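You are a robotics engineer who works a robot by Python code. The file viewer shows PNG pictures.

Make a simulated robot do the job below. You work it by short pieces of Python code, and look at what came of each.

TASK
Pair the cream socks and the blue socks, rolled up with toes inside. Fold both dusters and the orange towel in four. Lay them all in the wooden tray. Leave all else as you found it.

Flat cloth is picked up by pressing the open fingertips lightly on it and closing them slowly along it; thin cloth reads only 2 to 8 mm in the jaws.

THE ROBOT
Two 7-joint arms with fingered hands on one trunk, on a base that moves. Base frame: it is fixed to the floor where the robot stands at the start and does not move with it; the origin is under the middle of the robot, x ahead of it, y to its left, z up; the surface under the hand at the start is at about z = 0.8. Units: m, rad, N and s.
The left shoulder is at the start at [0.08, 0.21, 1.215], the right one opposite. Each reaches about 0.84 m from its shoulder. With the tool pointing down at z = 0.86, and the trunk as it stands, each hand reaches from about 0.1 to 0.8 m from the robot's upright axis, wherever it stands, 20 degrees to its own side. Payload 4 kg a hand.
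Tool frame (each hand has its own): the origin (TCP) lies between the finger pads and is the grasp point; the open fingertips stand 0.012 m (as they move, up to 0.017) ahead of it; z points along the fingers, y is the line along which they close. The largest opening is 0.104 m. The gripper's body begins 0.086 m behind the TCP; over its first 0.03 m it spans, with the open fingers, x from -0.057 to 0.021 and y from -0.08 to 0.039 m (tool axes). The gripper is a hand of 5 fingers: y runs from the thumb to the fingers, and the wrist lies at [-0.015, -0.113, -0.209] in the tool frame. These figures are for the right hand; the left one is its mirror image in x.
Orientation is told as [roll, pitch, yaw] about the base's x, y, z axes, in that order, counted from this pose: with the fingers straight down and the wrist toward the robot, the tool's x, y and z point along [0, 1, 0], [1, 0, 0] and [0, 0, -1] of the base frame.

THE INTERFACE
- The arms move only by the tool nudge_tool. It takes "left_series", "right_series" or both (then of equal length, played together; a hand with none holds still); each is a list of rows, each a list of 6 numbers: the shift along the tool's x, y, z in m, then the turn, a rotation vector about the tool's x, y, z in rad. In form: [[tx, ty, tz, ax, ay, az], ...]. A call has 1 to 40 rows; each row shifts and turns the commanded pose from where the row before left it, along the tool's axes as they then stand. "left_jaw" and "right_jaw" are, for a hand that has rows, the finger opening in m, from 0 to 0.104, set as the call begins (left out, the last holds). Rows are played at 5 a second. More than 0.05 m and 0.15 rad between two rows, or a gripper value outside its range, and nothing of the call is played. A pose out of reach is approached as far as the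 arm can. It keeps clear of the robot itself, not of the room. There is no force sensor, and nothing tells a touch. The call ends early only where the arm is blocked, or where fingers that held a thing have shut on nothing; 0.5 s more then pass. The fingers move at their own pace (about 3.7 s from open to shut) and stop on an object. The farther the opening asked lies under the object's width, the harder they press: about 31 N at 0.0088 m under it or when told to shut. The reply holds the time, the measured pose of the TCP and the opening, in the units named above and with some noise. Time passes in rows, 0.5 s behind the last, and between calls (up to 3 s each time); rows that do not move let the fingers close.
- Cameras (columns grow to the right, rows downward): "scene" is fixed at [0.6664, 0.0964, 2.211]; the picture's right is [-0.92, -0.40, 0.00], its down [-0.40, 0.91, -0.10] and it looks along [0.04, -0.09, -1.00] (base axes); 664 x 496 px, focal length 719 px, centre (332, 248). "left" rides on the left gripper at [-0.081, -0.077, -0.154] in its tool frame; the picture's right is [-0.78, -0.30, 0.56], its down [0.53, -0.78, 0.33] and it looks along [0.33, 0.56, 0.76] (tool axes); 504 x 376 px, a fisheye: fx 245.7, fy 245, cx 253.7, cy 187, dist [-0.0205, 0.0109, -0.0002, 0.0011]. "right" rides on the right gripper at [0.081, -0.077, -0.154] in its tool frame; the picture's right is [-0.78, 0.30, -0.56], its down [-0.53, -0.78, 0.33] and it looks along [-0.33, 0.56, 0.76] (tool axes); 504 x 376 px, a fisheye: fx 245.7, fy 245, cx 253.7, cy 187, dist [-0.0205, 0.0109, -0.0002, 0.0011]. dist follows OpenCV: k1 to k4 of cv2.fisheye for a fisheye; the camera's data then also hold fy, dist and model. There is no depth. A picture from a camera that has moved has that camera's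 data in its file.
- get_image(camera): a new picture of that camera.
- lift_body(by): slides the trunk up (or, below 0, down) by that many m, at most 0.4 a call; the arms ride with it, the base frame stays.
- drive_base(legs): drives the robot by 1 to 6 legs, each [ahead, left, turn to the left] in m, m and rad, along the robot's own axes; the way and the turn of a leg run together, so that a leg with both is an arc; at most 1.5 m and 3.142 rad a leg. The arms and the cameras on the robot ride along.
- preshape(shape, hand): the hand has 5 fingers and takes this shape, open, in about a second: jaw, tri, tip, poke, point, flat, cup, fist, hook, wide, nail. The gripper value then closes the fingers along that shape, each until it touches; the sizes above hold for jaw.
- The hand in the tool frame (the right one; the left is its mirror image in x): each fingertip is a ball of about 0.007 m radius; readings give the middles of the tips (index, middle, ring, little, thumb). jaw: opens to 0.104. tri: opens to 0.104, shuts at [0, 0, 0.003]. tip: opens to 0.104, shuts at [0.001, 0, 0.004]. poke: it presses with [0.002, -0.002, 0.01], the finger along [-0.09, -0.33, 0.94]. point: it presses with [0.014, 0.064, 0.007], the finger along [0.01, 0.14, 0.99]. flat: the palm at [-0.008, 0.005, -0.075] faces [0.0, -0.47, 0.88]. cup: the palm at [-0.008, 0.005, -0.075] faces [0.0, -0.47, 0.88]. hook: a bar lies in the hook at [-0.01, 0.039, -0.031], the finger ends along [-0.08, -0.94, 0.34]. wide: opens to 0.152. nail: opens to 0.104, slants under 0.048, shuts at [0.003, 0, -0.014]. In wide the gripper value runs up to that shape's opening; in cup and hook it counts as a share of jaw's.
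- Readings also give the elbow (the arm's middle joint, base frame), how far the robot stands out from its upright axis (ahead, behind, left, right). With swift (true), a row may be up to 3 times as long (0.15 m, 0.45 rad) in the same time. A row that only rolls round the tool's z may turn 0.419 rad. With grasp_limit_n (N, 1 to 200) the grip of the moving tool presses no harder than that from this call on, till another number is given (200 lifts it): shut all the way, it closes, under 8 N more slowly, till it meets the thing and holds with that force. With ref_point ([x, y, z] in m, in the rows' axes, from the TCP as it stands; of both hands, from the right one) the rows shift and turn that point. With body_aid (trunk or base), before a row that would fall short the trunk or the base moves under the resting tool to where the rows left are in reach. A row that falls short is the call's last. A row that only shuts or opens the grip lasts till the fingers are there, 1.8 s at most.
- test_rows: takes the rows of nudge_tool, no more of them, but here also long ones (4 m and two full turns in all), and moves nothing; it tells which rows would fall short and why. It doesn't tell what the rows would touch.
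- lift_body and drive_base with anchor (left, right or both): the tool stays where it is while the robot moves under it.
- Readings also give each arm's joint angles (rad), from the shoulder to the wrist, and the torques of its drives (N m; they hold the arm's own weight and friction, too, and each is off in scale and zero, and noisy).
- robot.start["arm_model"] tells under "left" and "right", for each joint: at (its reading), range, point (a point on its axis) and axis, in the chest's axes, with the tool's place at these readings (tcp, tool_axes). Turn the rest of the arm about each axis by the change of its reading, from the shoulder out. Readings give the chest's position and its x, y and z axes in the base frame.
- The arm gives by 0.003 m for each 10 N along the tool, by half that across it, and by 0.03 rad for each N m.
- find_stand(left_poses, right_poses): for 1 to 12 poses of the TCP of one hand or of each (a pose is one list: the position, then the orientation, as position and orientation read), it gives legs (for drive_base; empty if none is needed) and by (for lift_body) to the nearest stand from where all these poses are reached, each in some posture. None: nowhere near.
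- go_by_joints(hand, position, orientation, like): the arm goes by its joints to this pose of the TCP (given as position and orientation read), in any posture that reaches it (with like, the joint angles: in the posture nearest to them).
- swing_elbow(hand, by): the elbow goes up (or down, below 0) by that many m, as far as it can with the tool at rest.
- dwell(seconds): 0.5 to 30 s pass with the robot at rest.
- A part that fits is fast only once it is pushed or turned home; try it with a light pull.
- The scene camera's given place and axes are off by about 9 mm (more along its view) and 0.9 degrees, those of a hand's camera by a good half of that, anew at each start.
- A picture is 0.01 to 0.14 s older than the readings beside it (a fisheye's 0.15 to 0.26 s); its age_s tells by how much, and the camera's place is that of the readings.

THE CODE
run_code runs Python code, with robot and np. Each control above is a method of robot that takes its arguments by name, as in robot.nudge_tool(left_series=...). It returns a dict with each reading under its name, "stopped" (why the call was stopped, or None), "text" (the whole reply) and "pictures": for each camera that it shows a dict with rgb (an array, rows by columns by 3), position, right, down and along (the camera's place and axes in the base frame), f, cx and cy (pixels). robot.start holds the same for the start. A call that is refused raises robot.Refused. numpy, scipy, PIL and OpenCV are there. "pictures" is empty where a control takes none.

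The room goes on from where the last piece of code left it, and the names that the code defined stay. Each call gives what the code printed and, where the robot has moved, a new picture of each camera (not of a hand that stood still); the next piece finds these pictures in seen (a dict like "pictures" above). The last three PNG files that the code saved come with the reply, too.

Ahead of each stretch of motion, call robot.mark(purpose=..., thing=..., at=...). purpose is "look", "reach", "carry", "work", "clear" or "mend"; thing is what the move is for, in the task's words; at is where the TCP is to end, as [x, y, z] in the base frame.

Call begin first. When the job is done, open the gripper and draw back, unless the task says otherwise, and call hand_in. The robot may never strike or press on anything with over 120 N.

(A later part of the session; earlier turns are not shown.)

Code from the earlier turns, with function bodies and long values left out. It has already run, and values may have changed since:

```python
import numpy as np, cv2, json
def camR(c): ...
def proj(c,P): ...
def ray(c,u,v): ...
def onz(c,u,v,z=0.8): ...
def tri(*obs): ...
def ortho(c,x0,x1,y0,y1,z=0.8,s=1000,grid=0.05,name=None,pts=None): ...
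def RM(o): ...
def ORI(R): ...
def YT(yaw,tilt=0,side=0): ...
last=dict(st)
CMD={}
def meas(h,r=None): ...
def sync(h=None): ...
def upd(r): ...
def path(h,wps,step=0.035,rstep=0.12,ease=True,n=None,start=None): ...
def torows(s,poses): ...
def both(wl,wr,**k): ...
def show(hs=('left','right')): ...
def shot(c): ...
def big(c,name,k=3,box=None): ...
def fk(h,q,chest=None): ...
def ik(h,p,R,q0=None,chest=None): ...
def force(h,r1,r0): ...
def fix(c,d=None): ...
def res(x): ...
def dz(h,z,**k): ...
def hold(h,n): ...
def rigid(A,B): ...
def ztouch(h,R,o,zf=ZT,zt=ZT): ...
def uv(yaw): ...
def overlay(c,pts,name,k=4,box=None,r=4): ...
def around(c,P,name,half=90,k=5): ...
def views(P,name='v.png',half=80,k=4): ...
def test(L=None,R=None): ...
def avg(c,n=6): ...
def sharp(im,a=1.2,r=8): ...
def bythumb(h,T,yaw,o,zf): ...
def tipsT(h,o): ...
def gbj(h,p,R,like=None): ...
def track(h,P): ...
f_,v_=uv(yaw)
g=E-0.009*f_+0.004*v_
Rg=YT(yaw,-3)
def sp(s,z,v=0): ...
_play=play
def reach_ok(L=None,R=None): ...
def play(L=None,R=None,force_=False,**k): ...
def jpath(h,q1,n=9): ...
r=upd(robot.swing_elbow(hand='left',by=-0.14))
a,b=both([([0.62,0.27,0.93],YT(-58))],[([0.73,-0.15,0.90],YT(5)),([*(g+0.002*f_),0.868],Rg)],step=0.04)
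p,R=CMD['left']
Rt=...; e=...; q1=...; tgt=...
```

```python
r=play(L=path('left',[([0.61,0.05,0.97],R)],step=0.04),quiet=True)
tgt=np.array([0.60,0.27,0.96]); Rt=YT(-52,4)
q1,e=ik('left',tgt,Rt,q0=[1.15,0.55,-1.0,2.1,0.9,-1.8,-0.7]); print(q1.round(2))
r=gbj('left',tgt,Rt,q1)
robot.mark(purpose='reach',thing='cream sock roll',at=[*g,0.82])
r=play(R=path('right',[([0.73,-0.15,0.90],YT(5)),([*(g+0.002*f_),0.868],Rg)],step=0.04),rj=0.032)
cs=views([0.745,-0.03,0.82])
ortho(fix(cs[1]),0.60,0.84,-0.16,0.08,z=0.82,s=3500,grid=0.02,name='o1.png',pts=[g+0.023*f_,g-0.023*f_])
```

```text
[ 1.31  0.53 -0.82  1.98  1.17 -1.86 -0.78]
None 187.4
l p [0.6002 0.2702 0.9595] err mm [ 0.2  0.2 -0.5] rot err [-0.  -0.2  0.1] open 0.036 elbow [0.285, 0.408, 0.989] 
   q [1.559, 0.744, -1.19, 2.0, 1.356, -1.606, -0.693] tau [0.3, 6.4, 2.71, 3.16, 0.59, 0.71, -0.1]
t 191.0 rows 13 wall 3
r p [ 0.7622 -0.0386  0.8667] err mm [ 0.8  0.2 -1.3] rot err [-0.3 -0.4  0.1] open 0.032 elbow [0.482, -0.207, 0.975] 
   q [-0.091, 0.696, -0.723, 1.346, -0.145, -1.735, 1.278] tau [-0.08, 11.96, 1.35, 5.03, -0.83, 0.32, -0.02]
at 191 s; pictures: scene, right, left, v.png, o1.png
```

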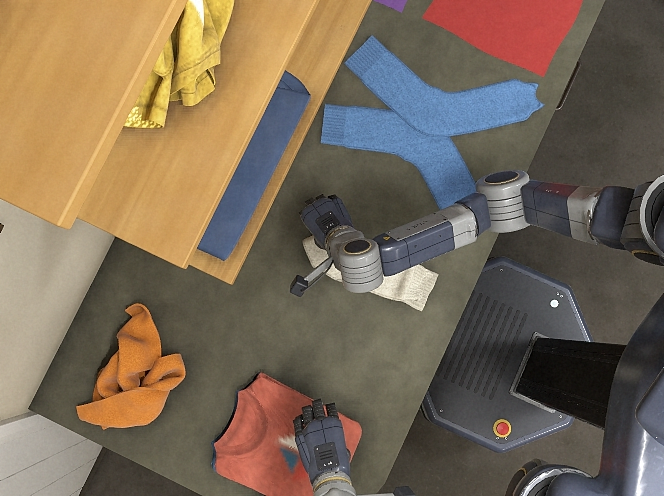

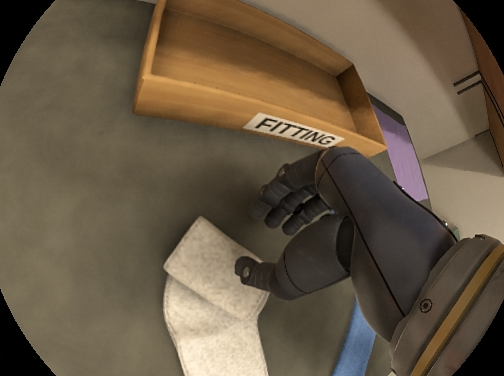

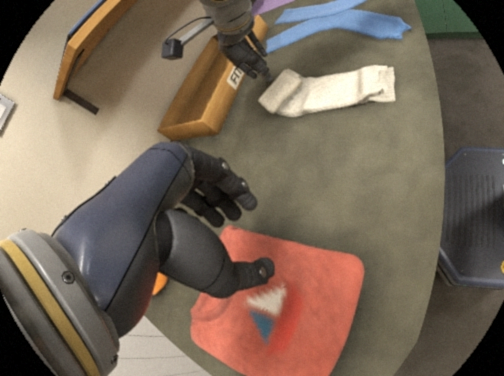

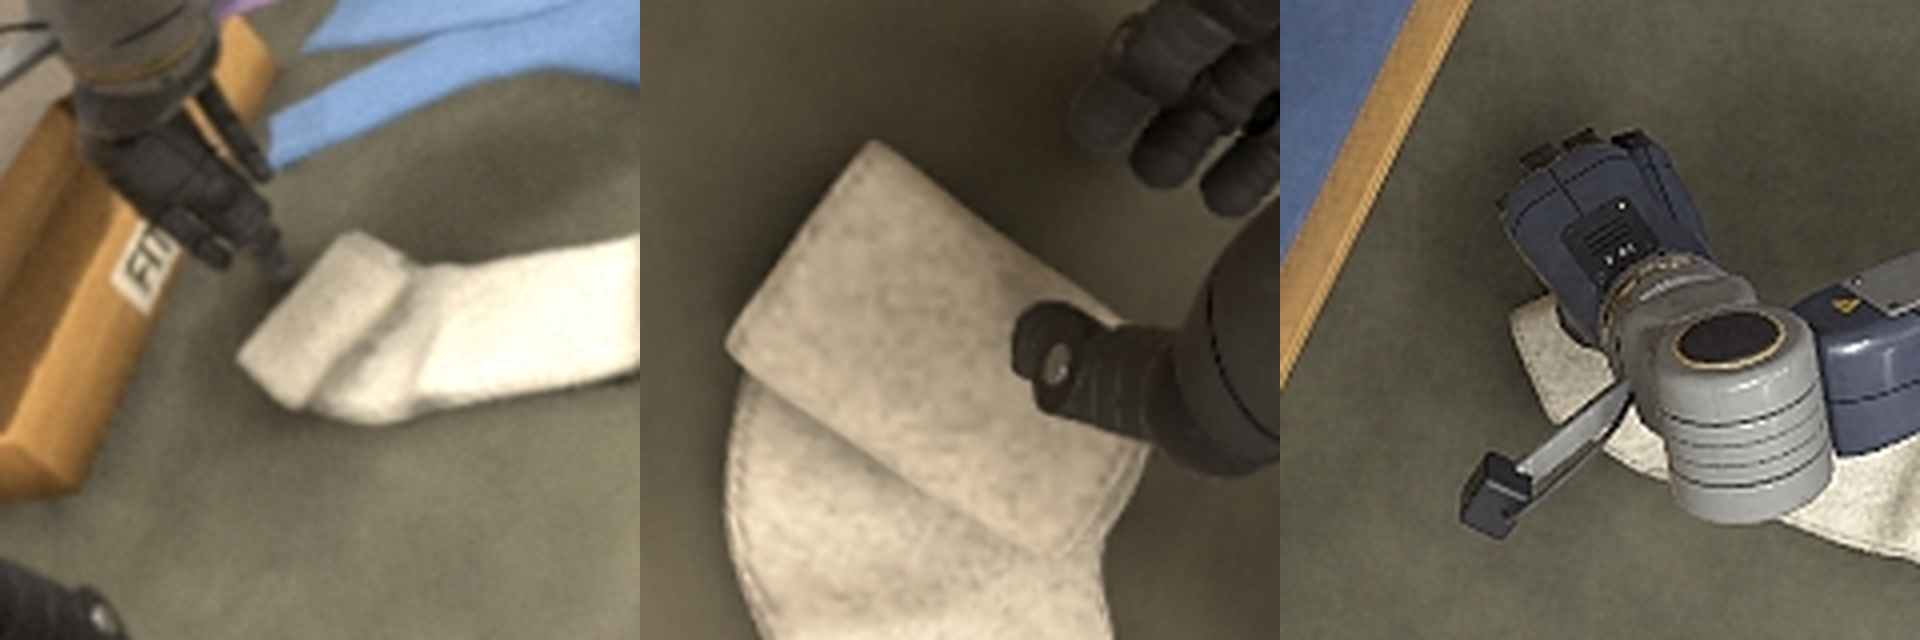

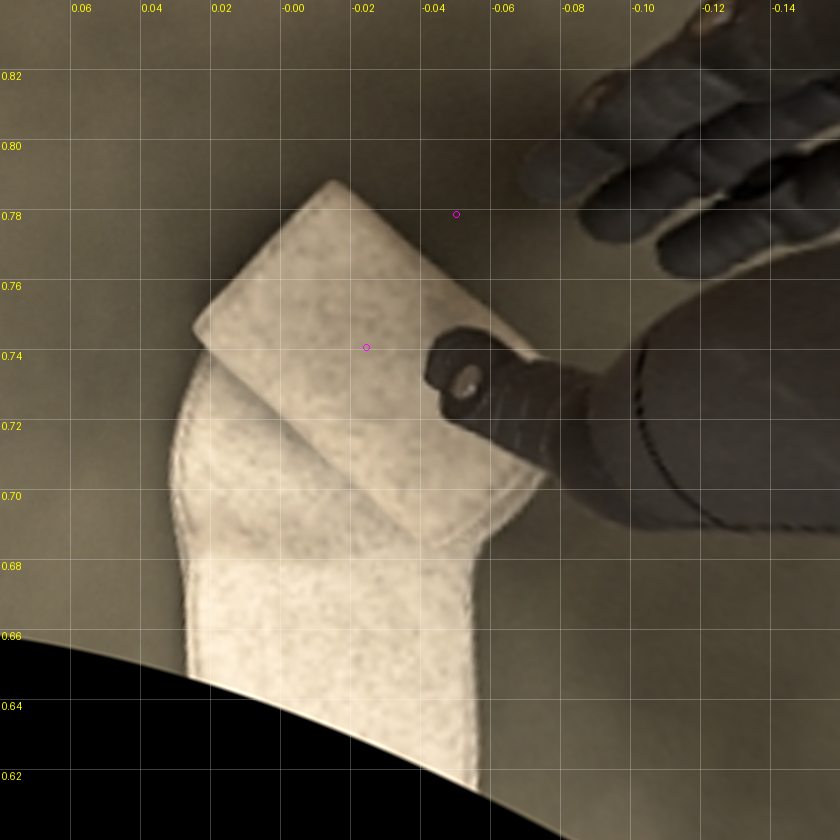

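```python
E=np.array([0.757,-0.050]); yaw=-39; f_,v_=uv(yaw)
g=E-0.008*f_+0.005*v_; Rg=YT(yaw,-3)
P1=path('right',[([*g,0.85],Rg),([*g,0.8215],Rg)],step=0.012)
g2=g-0.008*f_
P2=path('right',[([*g2,0.8215],Rg)],n=5,ease=False,start=P1[-1])
e_=np.array([0.668,-0.010]); d_=(g2-e_); X=np.linalg.norm(d_); d_/=X
P3=path('right',[(sp(0.003,0.84),YT(-36,3)),(sp(0.022,0.862),YT(-27,14)),(sp(0.052,0.862),YT(-13,28)),(sp(X,0.840),YT(0,40))],step=0.013,rstep=0.1,start=P2[-1])
print(X,reach_ok(R=P1+P2+P3))
robot.mark(purpose='work',thing='cream socks: roll up',at=sp(X,0.84))
r=play(R=P1,quiet=True)
r=play(R=P2,rj=0,grasp_limit_n=8,quiet=True); print(r['right_fingertips'])
cs=views([*g2,0.82],'v0.png')
r=play(R=P3); print(r['right_fingertips'])
cs=views([0.69,-0.02,0.82])
ortho(fix(cs[2]),0.56,0.80,-0.14,0.10,z=0.825,s=3500,grid=0.02,name='o1.png')
```

```text
0.08385937612860175 (True, [])
[[0.0066, 0.007, 0.0047], [-0.0117, 0.0077, 0.0047], [-0.0276, 0.0011, 0.0006], [-0.0429, 0.0026, -0.0119], [-0.0015, -0.0126, 0.0041]]
t 198.2 rows 13 wall 33
r p [ 0.6684 -0.0101  0.8391] err mm [ 0.4 -0.1 -0.9] rot err [-0.3 -0.1 -0.1] open 0.0 elbow [0.196, -0.192, 0.934] 
   q [0.323, -0.316, -0.932, 1.67, -1.56, -0.616, 1.401] tau [-1.0, -0.42, -1.59, 6.99, -0.79, 0.18, 0.05]
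[[0.0048, 0.0054, 0.0055], [-0.0111, 0.0046, 0.0054], [-0.028, -0.0002, 0.0005], [-0.0423, 0.0016, -0.0122], [0.0003, -0.0113, 0.0032]]
at 198 s; pictures: scene, right, v0.png, v.png, o1.png
```

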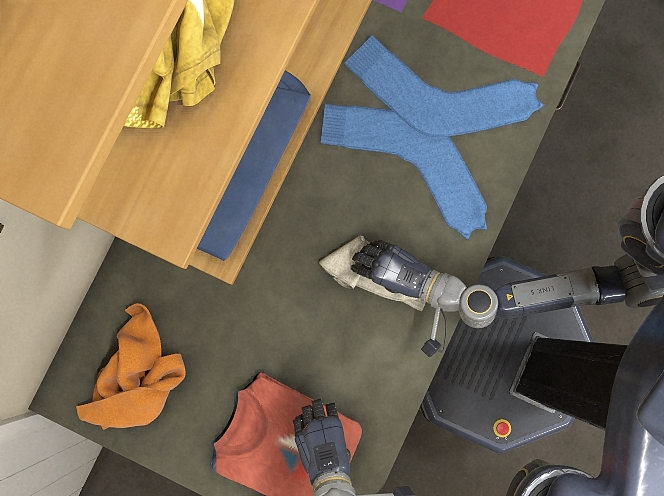

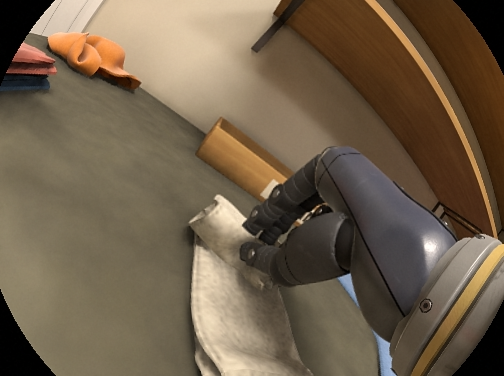

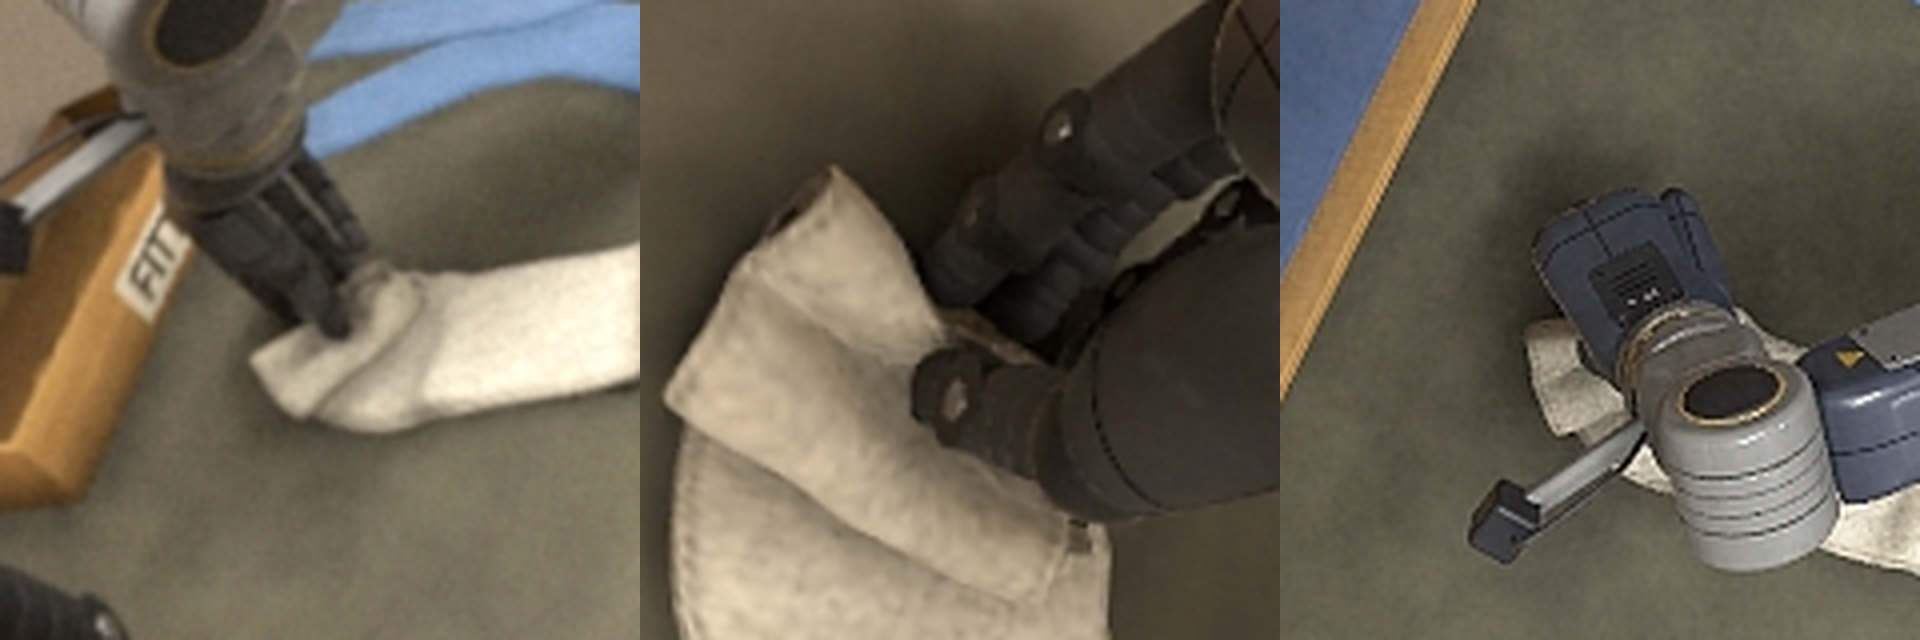

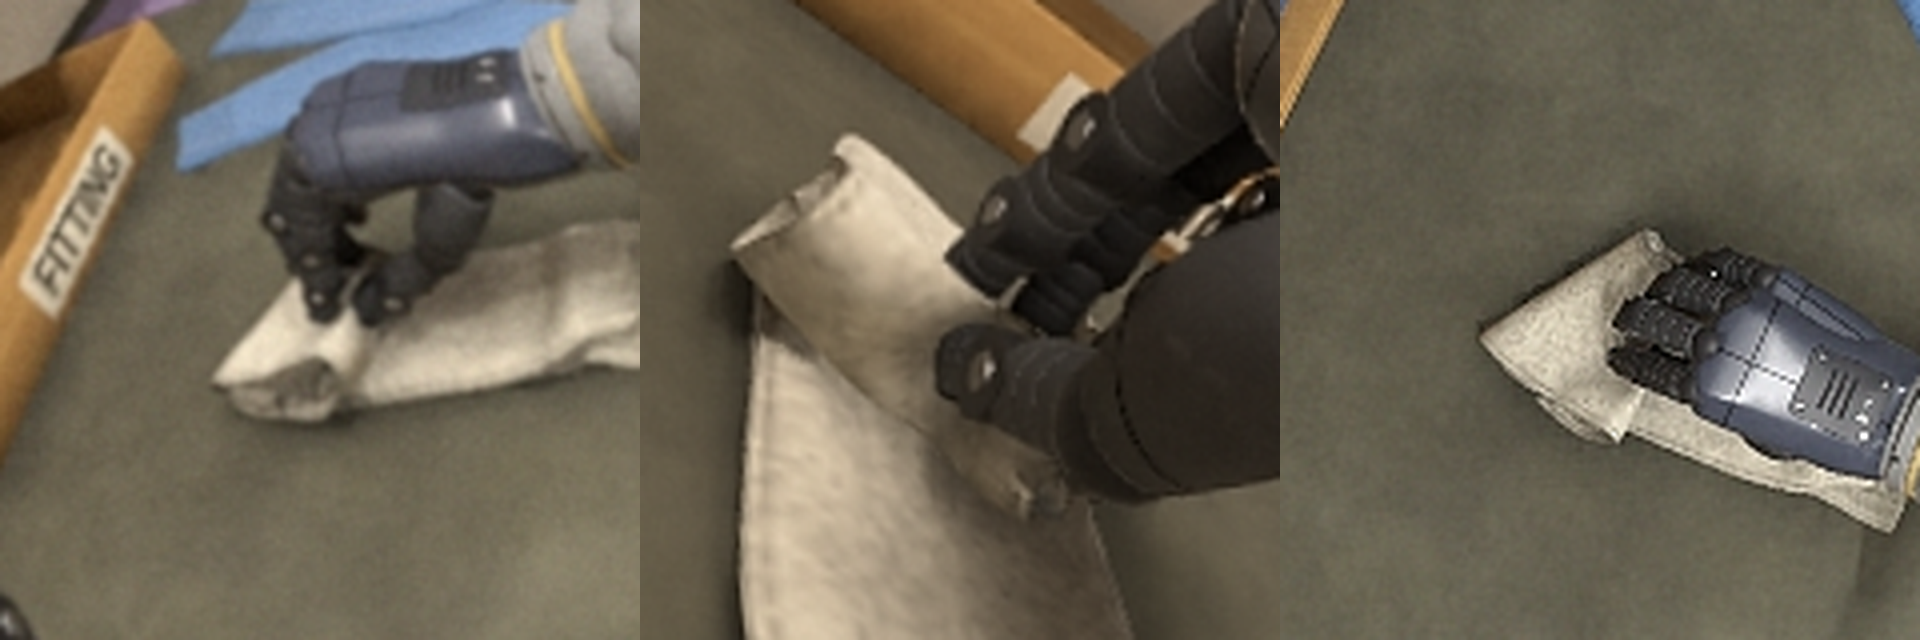

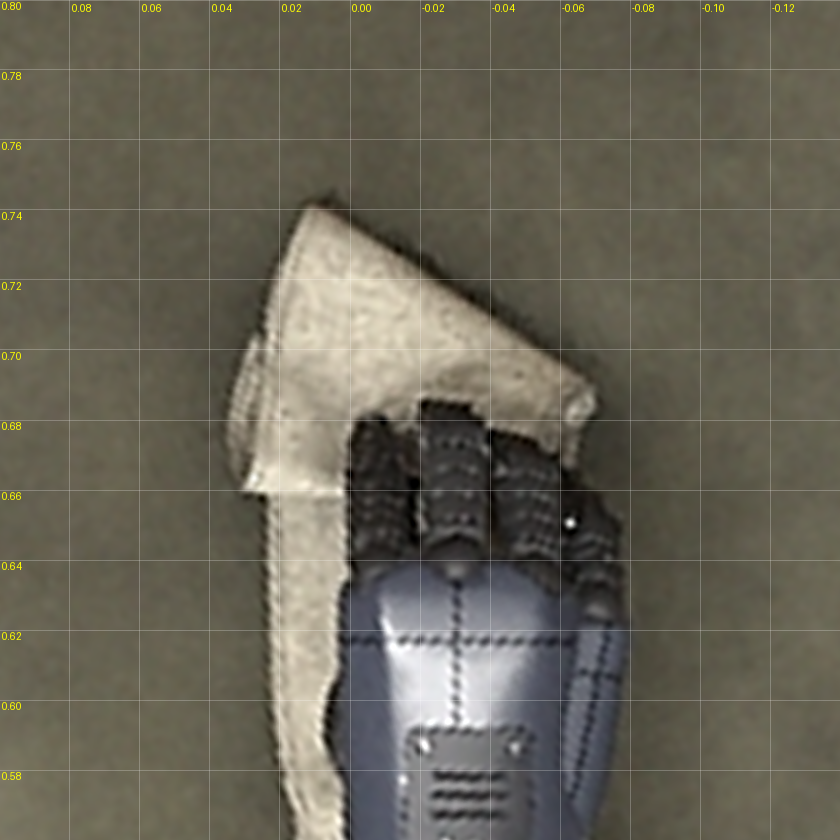

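```python
P=path('right',[([0.660,-0.009,0.841],YT(1,25)),([0.648,-0.009,0.841],YT(2,6))],n=5,ease=False)
P2=path('right',[([0.622,-0.009,0.839],YT(4,-4)),([0.592,-0.009,0.838],YT(5,-12))],step=0.008,start=P[-1])
print(reach_ok(R=P+P2))
r=play(R=P,rj=0.028,quiet=True,grasp_limit_n=200)
r=play(R=P2,rj=0.028)
cs=views([0.65,-0.02,0.82])
ortho(fix(cs[2]),0.52,0.76,-0.14,0.10,z=0.825,s=3500,grid=0.02,name='o1.png')
```

```text
(True, [])
t 202.3 rows 10 wall 22
r p [ 0.5927 -0.0091  0.8361] err mm [ 0.7 -0.1 -1.9] rot err [-0.4 -0.1 -0. ] open 0.0284 elbow [0.38, -0.255, 0.929] 
   q [0.307, 0.33, -1.171, 1.868, -0.014, -1.688, 0.798] tau [-0.62, 6.19, 1.09, 5.4, -0.36, 0.32, 0.01]
at 202 s; pictures: scene, right, v.png, o1.png
```

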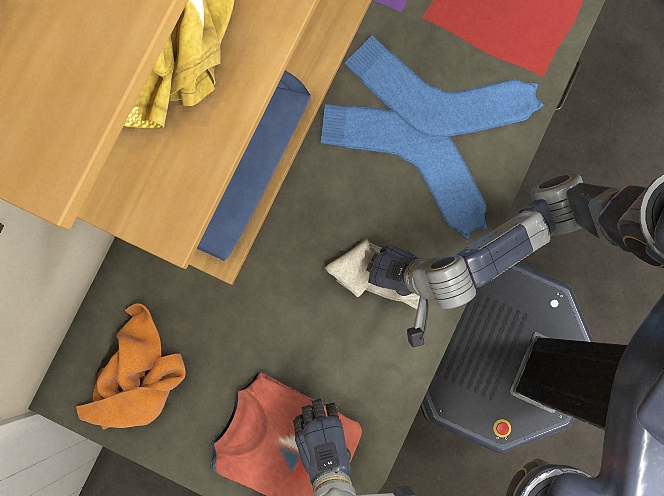

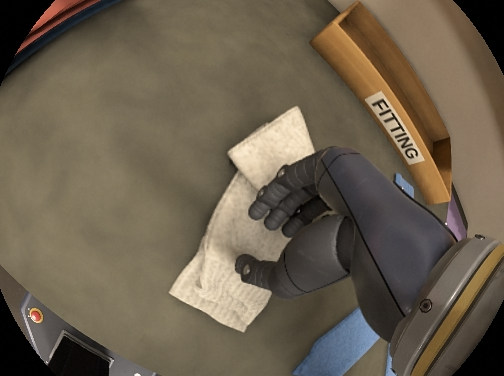

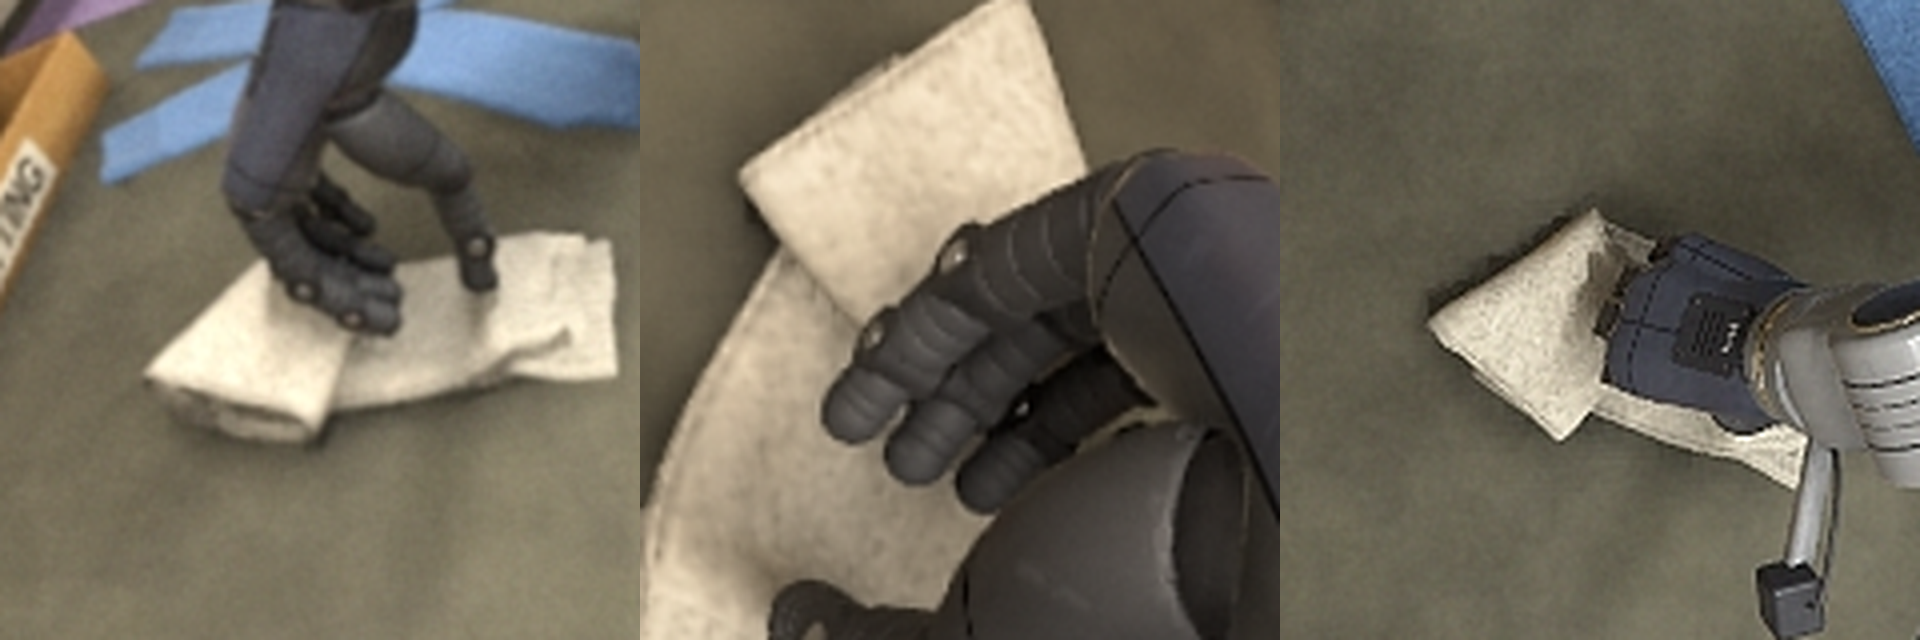

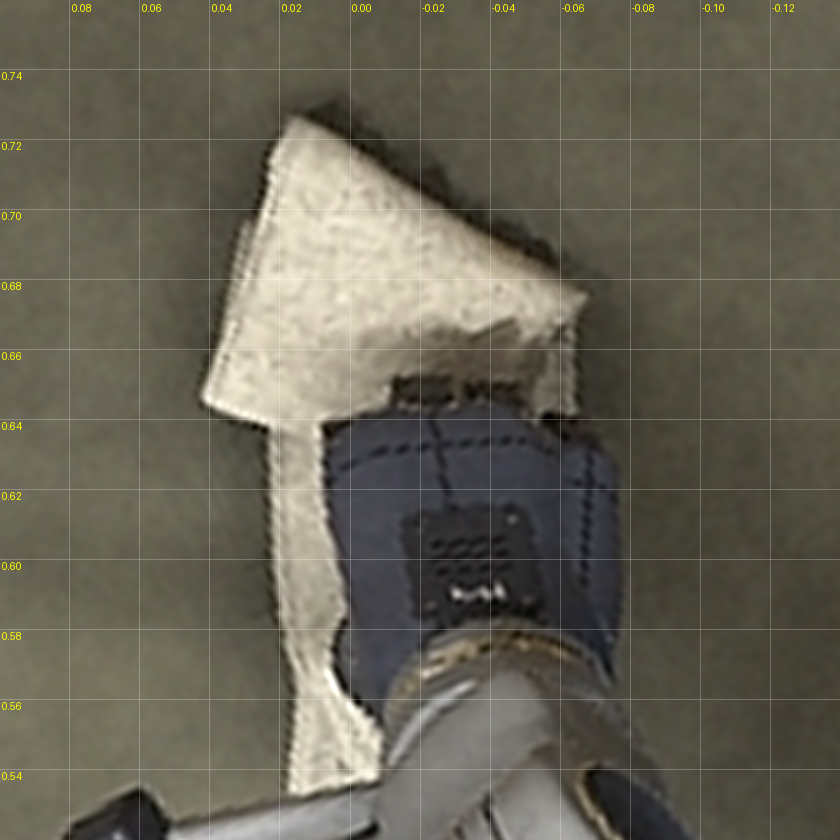

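```python
E=np.array([0.703,-0.022]); yaw=-27; f_,v_=uv(yaw)
g=E-0.010*f_+0.007*v_; Rg=YT(yaw,-3)
P1=path('right',[([0.60,-0.009,0.866],YT(0,-8)),([0.66,-0.01,0.876],YT(-18,-4)),([*(g+0.002*f_),0.855],Rg),([*g,0.821],Rg,0.012)],step=0.022)
g2=g-0.009*f_
P2=path('right',[([*g2,0.821],Rg)],n=5,ease=False,start=P1[-1])
dr=0.05; X=0.105
P3=path('right',[([g2[0]+0.008,g2[1],0.829],Rg),([g2[0]+dr,g2[1]-0.003,0.84],YT(-24,0),0.018),([g2[0]+dr-0.02,g2[1]-0.005,0.866],YT(-16,13)),([g2[0]+dr-0.06,g2[1]-0.008,0.872],YT(-4,28)),([g2[0]+dr-X,g2[1]-0.011,0.846],YT(8,42))],step=0.014,rstep=0.1,start=P2[-1])
print(g2,len(P1+P2+P3),reach_ok(R=P1+P2+P3),track('right',P1+P2+P3)[-4:].round(2))
robot.mark(purpose='work',thing='cream socks: roll up',at=list(P3[-1][0]))
r=play(R=P1,rj=0.034,quiet=True)
r=play(R=P2,rj=0,grasp_limit_n=8,quiet=True); print(r['right_fingertips'])
cs=views([*g2,0.82],'v0.png')
r=play(R=P3); print(r['right_fingertips'])
cs=views([0.64,-0.02,0.82])
ortho(fix(cs[2]),0.52,0.76,-0.14,0.10,z=0.825,s=3500,grid=0.02,name='o1.png')
```

```text
[ 0.68924881 -0.00713713] 31 (True, []) [[ 0.8   0.5  -2.11  1.84 -0.81 -1.35  1.5 ]
 [ 0.84  0.57 -2.26  1.83 -0.89 -1.34  1.64]
 [ 0.86  0.61 -2.36  1.81 -0.97 -1.35  1.74]
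 [ 0.86  0.62 -2.4   1.79 -1.01 -1.35  1.78]]
[[0.0072, 0.0063, 0.0046], [-0.0123, 0.0055, 0.0065], [-0.0276, 0.0065, 0.001], [-0.0429, 0.0068, -0.0123], [-0.0006, -0.0167, 0.0039]]
t 210.3 rows 15 wall 46
r p [ 0.6348 -0.0189  0.8451] err mm [ 0.6 -0.8 -0.9] rot err [ 0.  -0.1 -0.1] open 0.0 elbow [0.389, -0.361, 0.971] 
   q [0.962, 0.572, -2.429, 1.791, -1.061, -1.295, 1.747] tau [-0.47, 3.89, 1.69, 5.48, -1.25, -0.3, -0.04]
[[0.0072, 0.0063, 0.0046], [-0.0107, 0.0055, 0.0045], [-0.0285, 0.0009, 0.0012], [-0.0419, 0.0018, -0.0123], [0.0, -0.0129, 0.0022]]
at 210 s; pictures: scene, right, v0.png, v.png, o1.png
```

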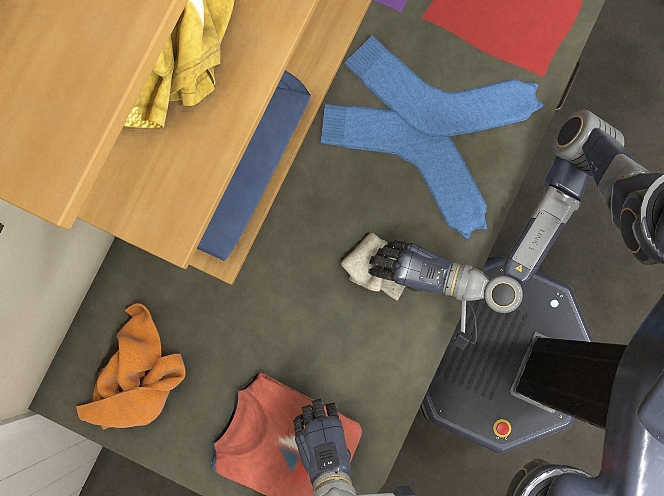

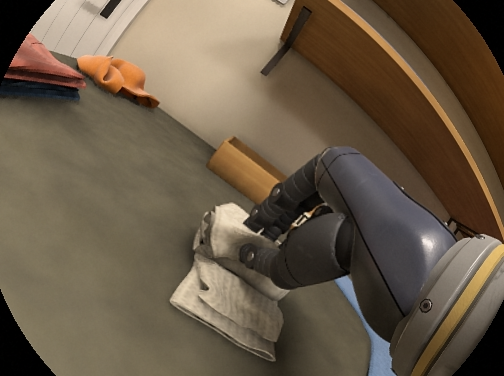

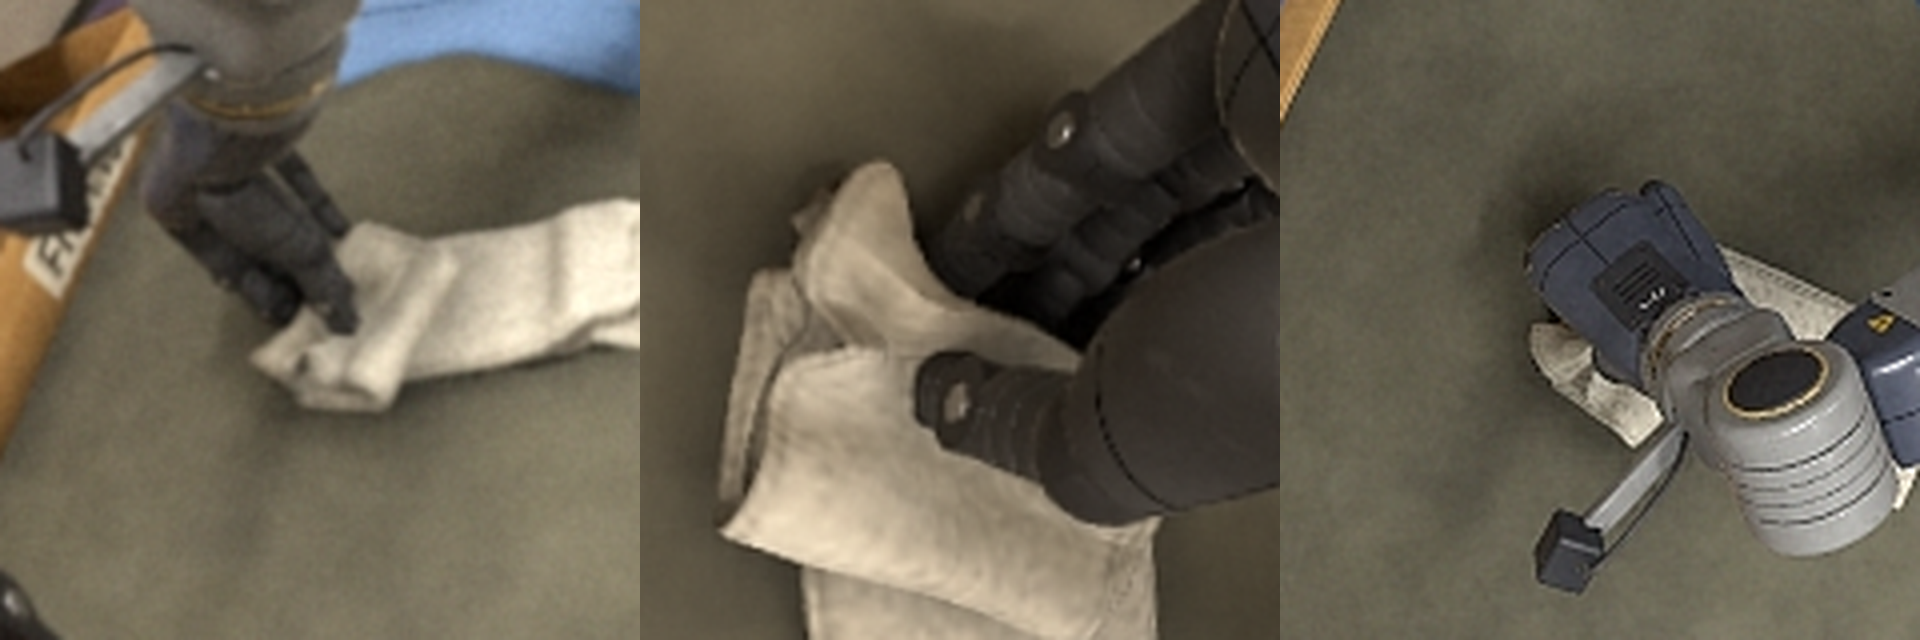

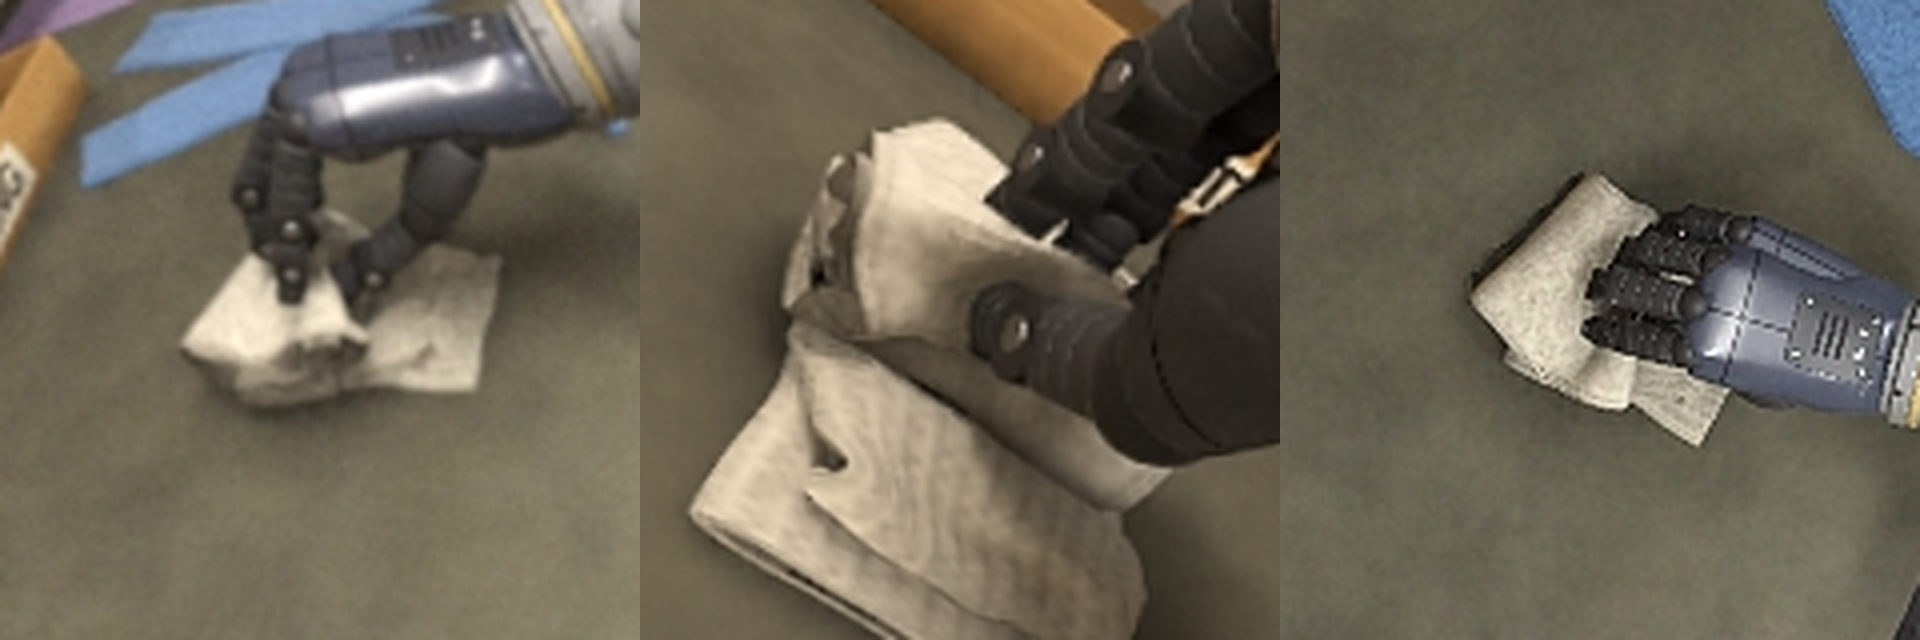

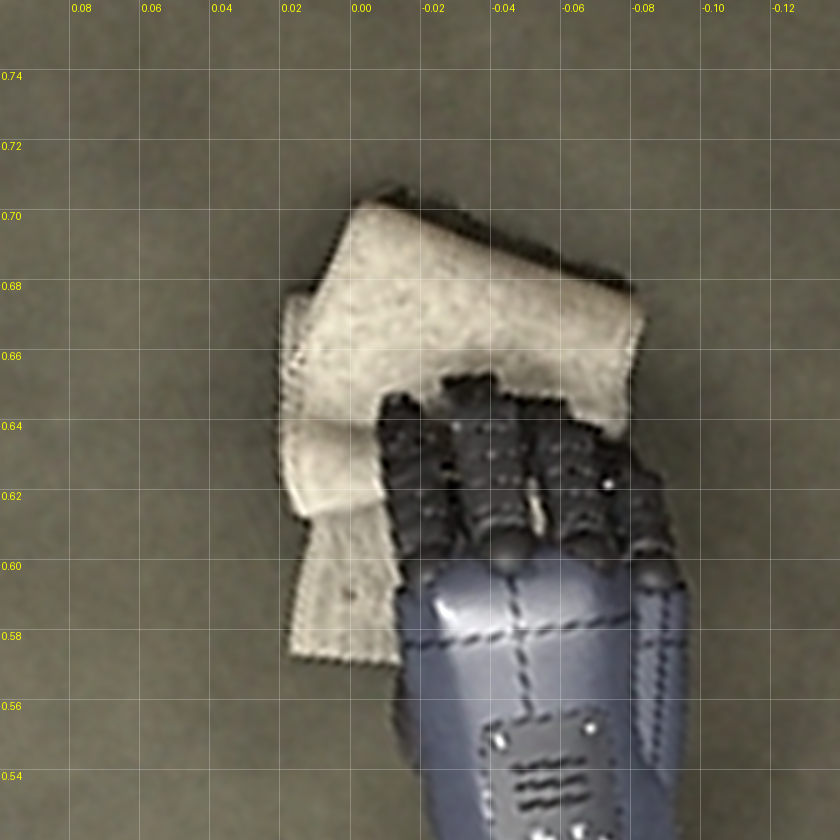

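```python
P=path('right',[([0.626,-0.018,0.843],YT(6,26)),([0.614,-0.018,0.840],YT(4,6))],n=5,ease=False)
P2=path('right',[([0.59,-0.018,0.835],YT(3,-6)),([0.57,-0.018,0.834],YT(2,-12))],step=0.008,start=P[-1])
P3=path('right',[([0.572,-0.02,0.866],YT(0,-8)),([0.61,-0.024,0.884],YT(-5,-2))],step=0.012,start=P2[-1])
print(reach_ok(R=P+P2+P3))
r=play(R=P,rj=0.028,quiet=True,grasp_limit_n=200)
r=play(R=P2,rj=0.028,quiet=True)
cs=views([0.63,-0.02,0.82],'v0.png')
r=play(R=P3,rj=0.09)
cs=views([0.63,-0.02,0.82])
ortho(fix(cs[1]),0.52,0.76,-0.14,0.10,z=0.82,s=3500,grid=0.02,name='o1.png')
```

```text
(True, [])
t 220.2 rows 9 wall 28
r p [ 0.6109 -0.0244  0.8829] err mm [ 0.9 -0.4 -1.1] rot err [0.  0.  0.2] open 0.0896 elbow [0.404, -0.269, 0.94] 
   q [0.349, 0.422, -1.292, 1.984, -0.126, -1.785, 1.019] tau [-0.07, 5.41, 1.31, 5.59, -0.79, 0.53, -0.08]
at 220 s; pictures: scene, right, v0.png, v.png, o1.png
```

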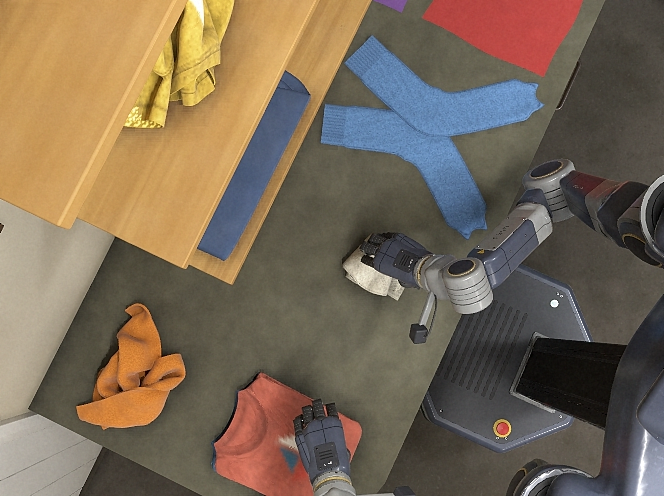

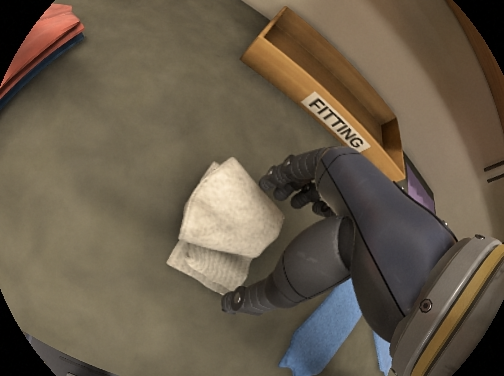

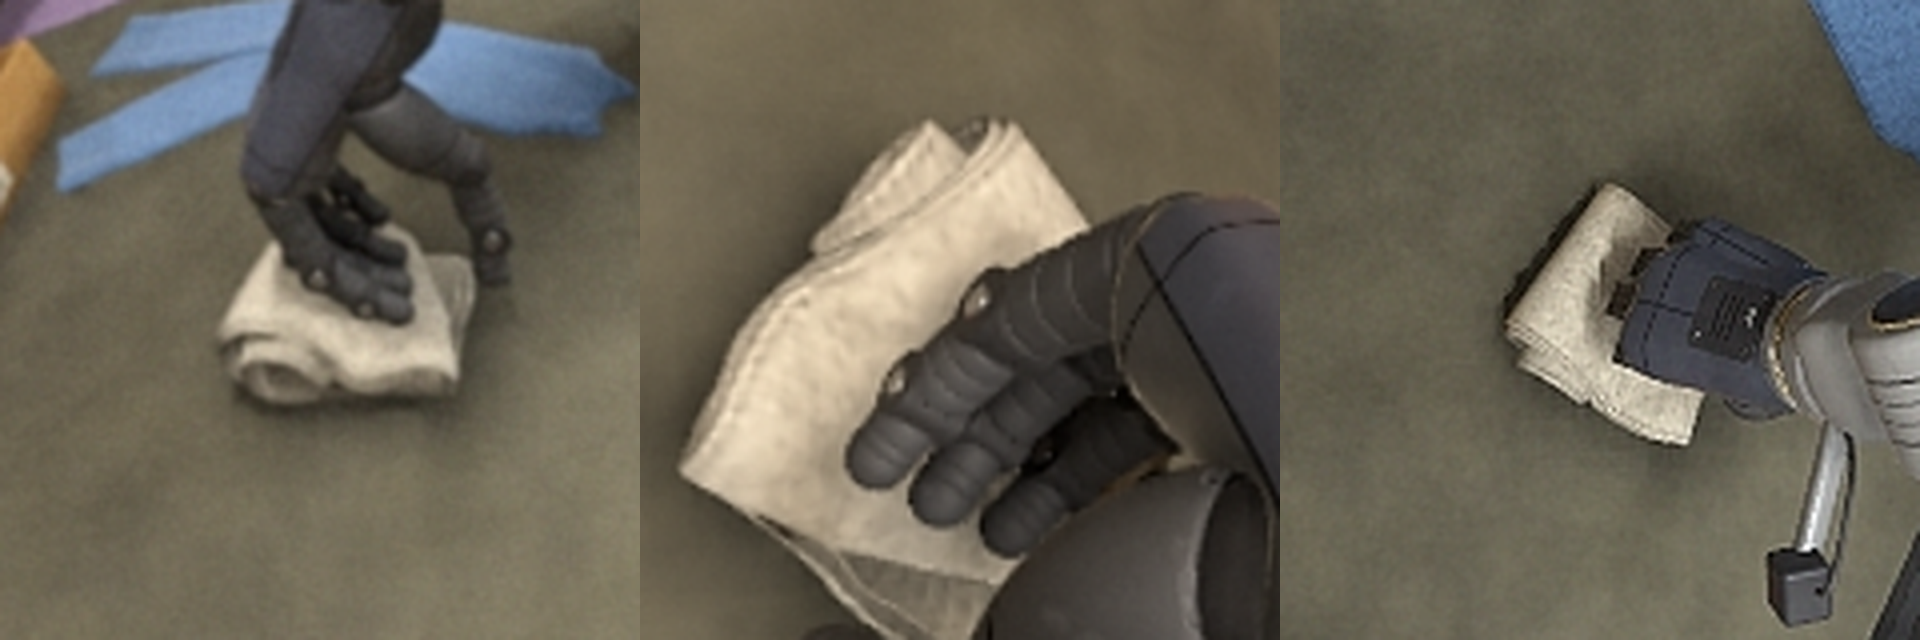

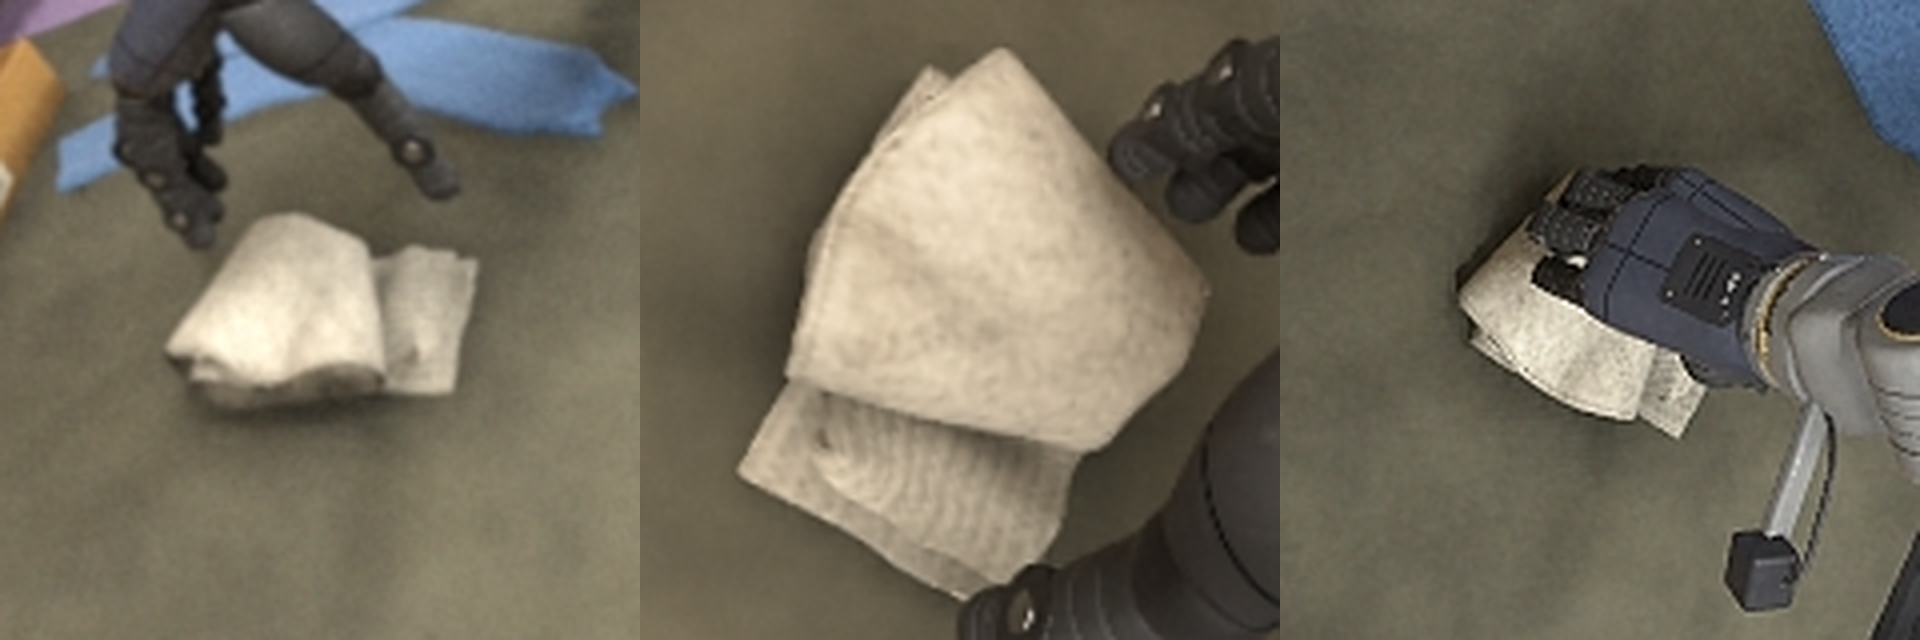

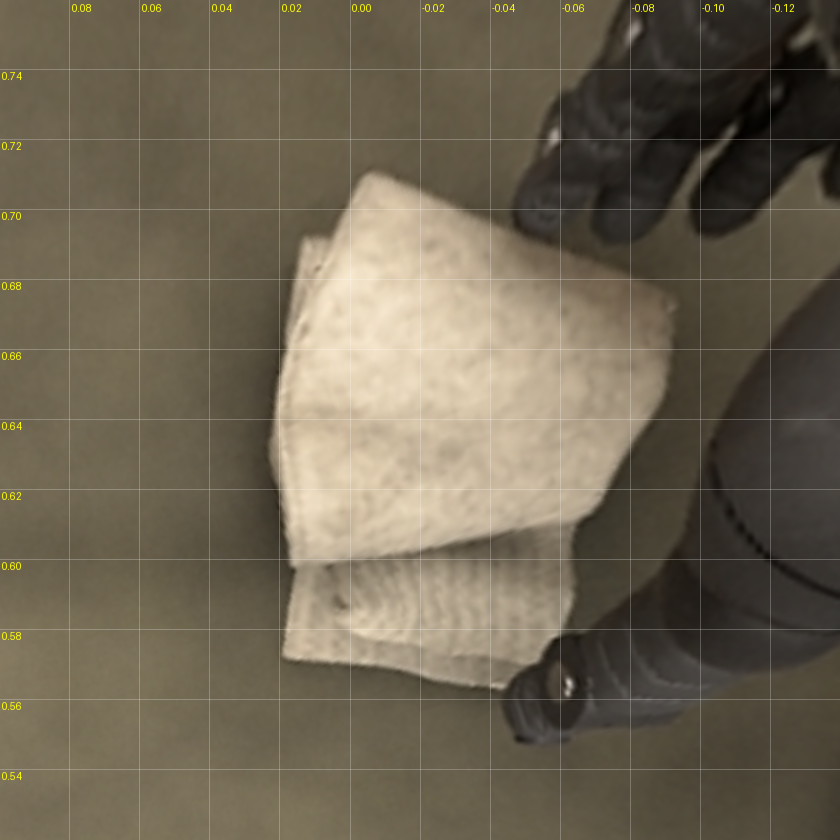

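```python
yaw=-15; f_,v_=uv(yaw); g=np.array([0.672,-0.026]); Rg=YT(yaw,-7)
P1=path('right',[([0.66,-0.025,0.875],Rg),([*g,0.85],Rg),([*g,0.8185],Rg,0.012)],step=0.02)
g2=g-0.012*f_
P2=path('right',[([*g2,0.8185],Rg)],n=8,ease=False,start=P1[-1])
P3=path('right',[([g2[0]+0.008,g2[1],0.828],Rg),([g2[0]+0.05,g2[1],0.84],YT(-13,0),0.018),([g2[0]+0.035,g2[1]+0.001,0.858],YT(-8,18)),([g2[0]+0.005,g2[1]+0.002,0.860],YT(-2,36)),([g2[0]-0.02,g2[1]+0.003,0.846],YT(3,48))],step=0.014,rstep=0.1,start=P2[-1])
print(len(P1+P2+P3),reach_ok(R=P1+P2+P3),track('right',P1+P2+P3)[-3:].round(2))
robot.mark(purpose='work',thing='cream socks: roll up',at=list(P3[-1][0]))
r=play(R=P1,rj=0.058,quiet=True)
r=play(R=P2,rj=0.013,grasp_limit_n=6); print(r['right_fingertips'])
cs=views([*g2,0.82],'v0.png')
r=play(R=P3); print(r['right_fingertips'])
cs=views([0.655,-0.03,0.82])
ortho(fix(cs[2]),0.54,0.78,-0.14,0.10,z=0.825,s=3500,grid=0.02,name='o1.png')
```

```text
32 (True, []) [[ 0.79  0.53 -2.25  1.74 -1.   -1.42  1.72]
 [ 0.79  0.55 -2.33  1.7  -1.08 -1.45  1.81]
 [ 0.79  0.55 -2.37  1.68 -1.12 -1.47  1.85]]
t 224.5 rows 8 wall 38
r p [ 0.6613 -0.0231  0.8201] err mm [ 0.9 -0.2  1.6] rot err [-0.  -0.2 -0. ] open 0.0234 elbow [0.422, -0.258, 0.944] 
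   q [0.23, 0.473, -1.14, 1.658, -0.056, -1.648, 1.161] tau [-0.54, 5.53, 0.57, 3.6, -0.36, 0.02, -0.03]
[[0.0057, 0.0126, 0.0029], [-0.0114, 0.0145, 0.0025], [-0.0261, 0.0117, 0.0001], [-0.0429, 0.0122, -0.0119], [0.0, -0.022, 0.002]]
t 228.0 rows 15 wall 64
r p [ 0.6411 -0.0206  0.8452] err mm [ 0.7 -0.7 -0.8] rot err [ 0.1 -0.3 -0.1] open 0.0086 elbow [0.388, -0.342, 0.96] 
   q [0.894, 0.504, -2.402, 1.679, -1.187, -1.41, 1.829] tau [-0.98, 2.78, 2.26, 5.75, -1.19, -0.27, -0.1]
[[0.0074, 0.011, 0.0045], [-0.0109, 0.009, 0.0041], [-0.0279, 0.0046, 0.0004], [-0.0421, 0.0045, -0.0117], [0.0011, -0.0197, 0.0038]]
at 228 s; pictures: scene, right, v0.png, v.png, o1.png
```

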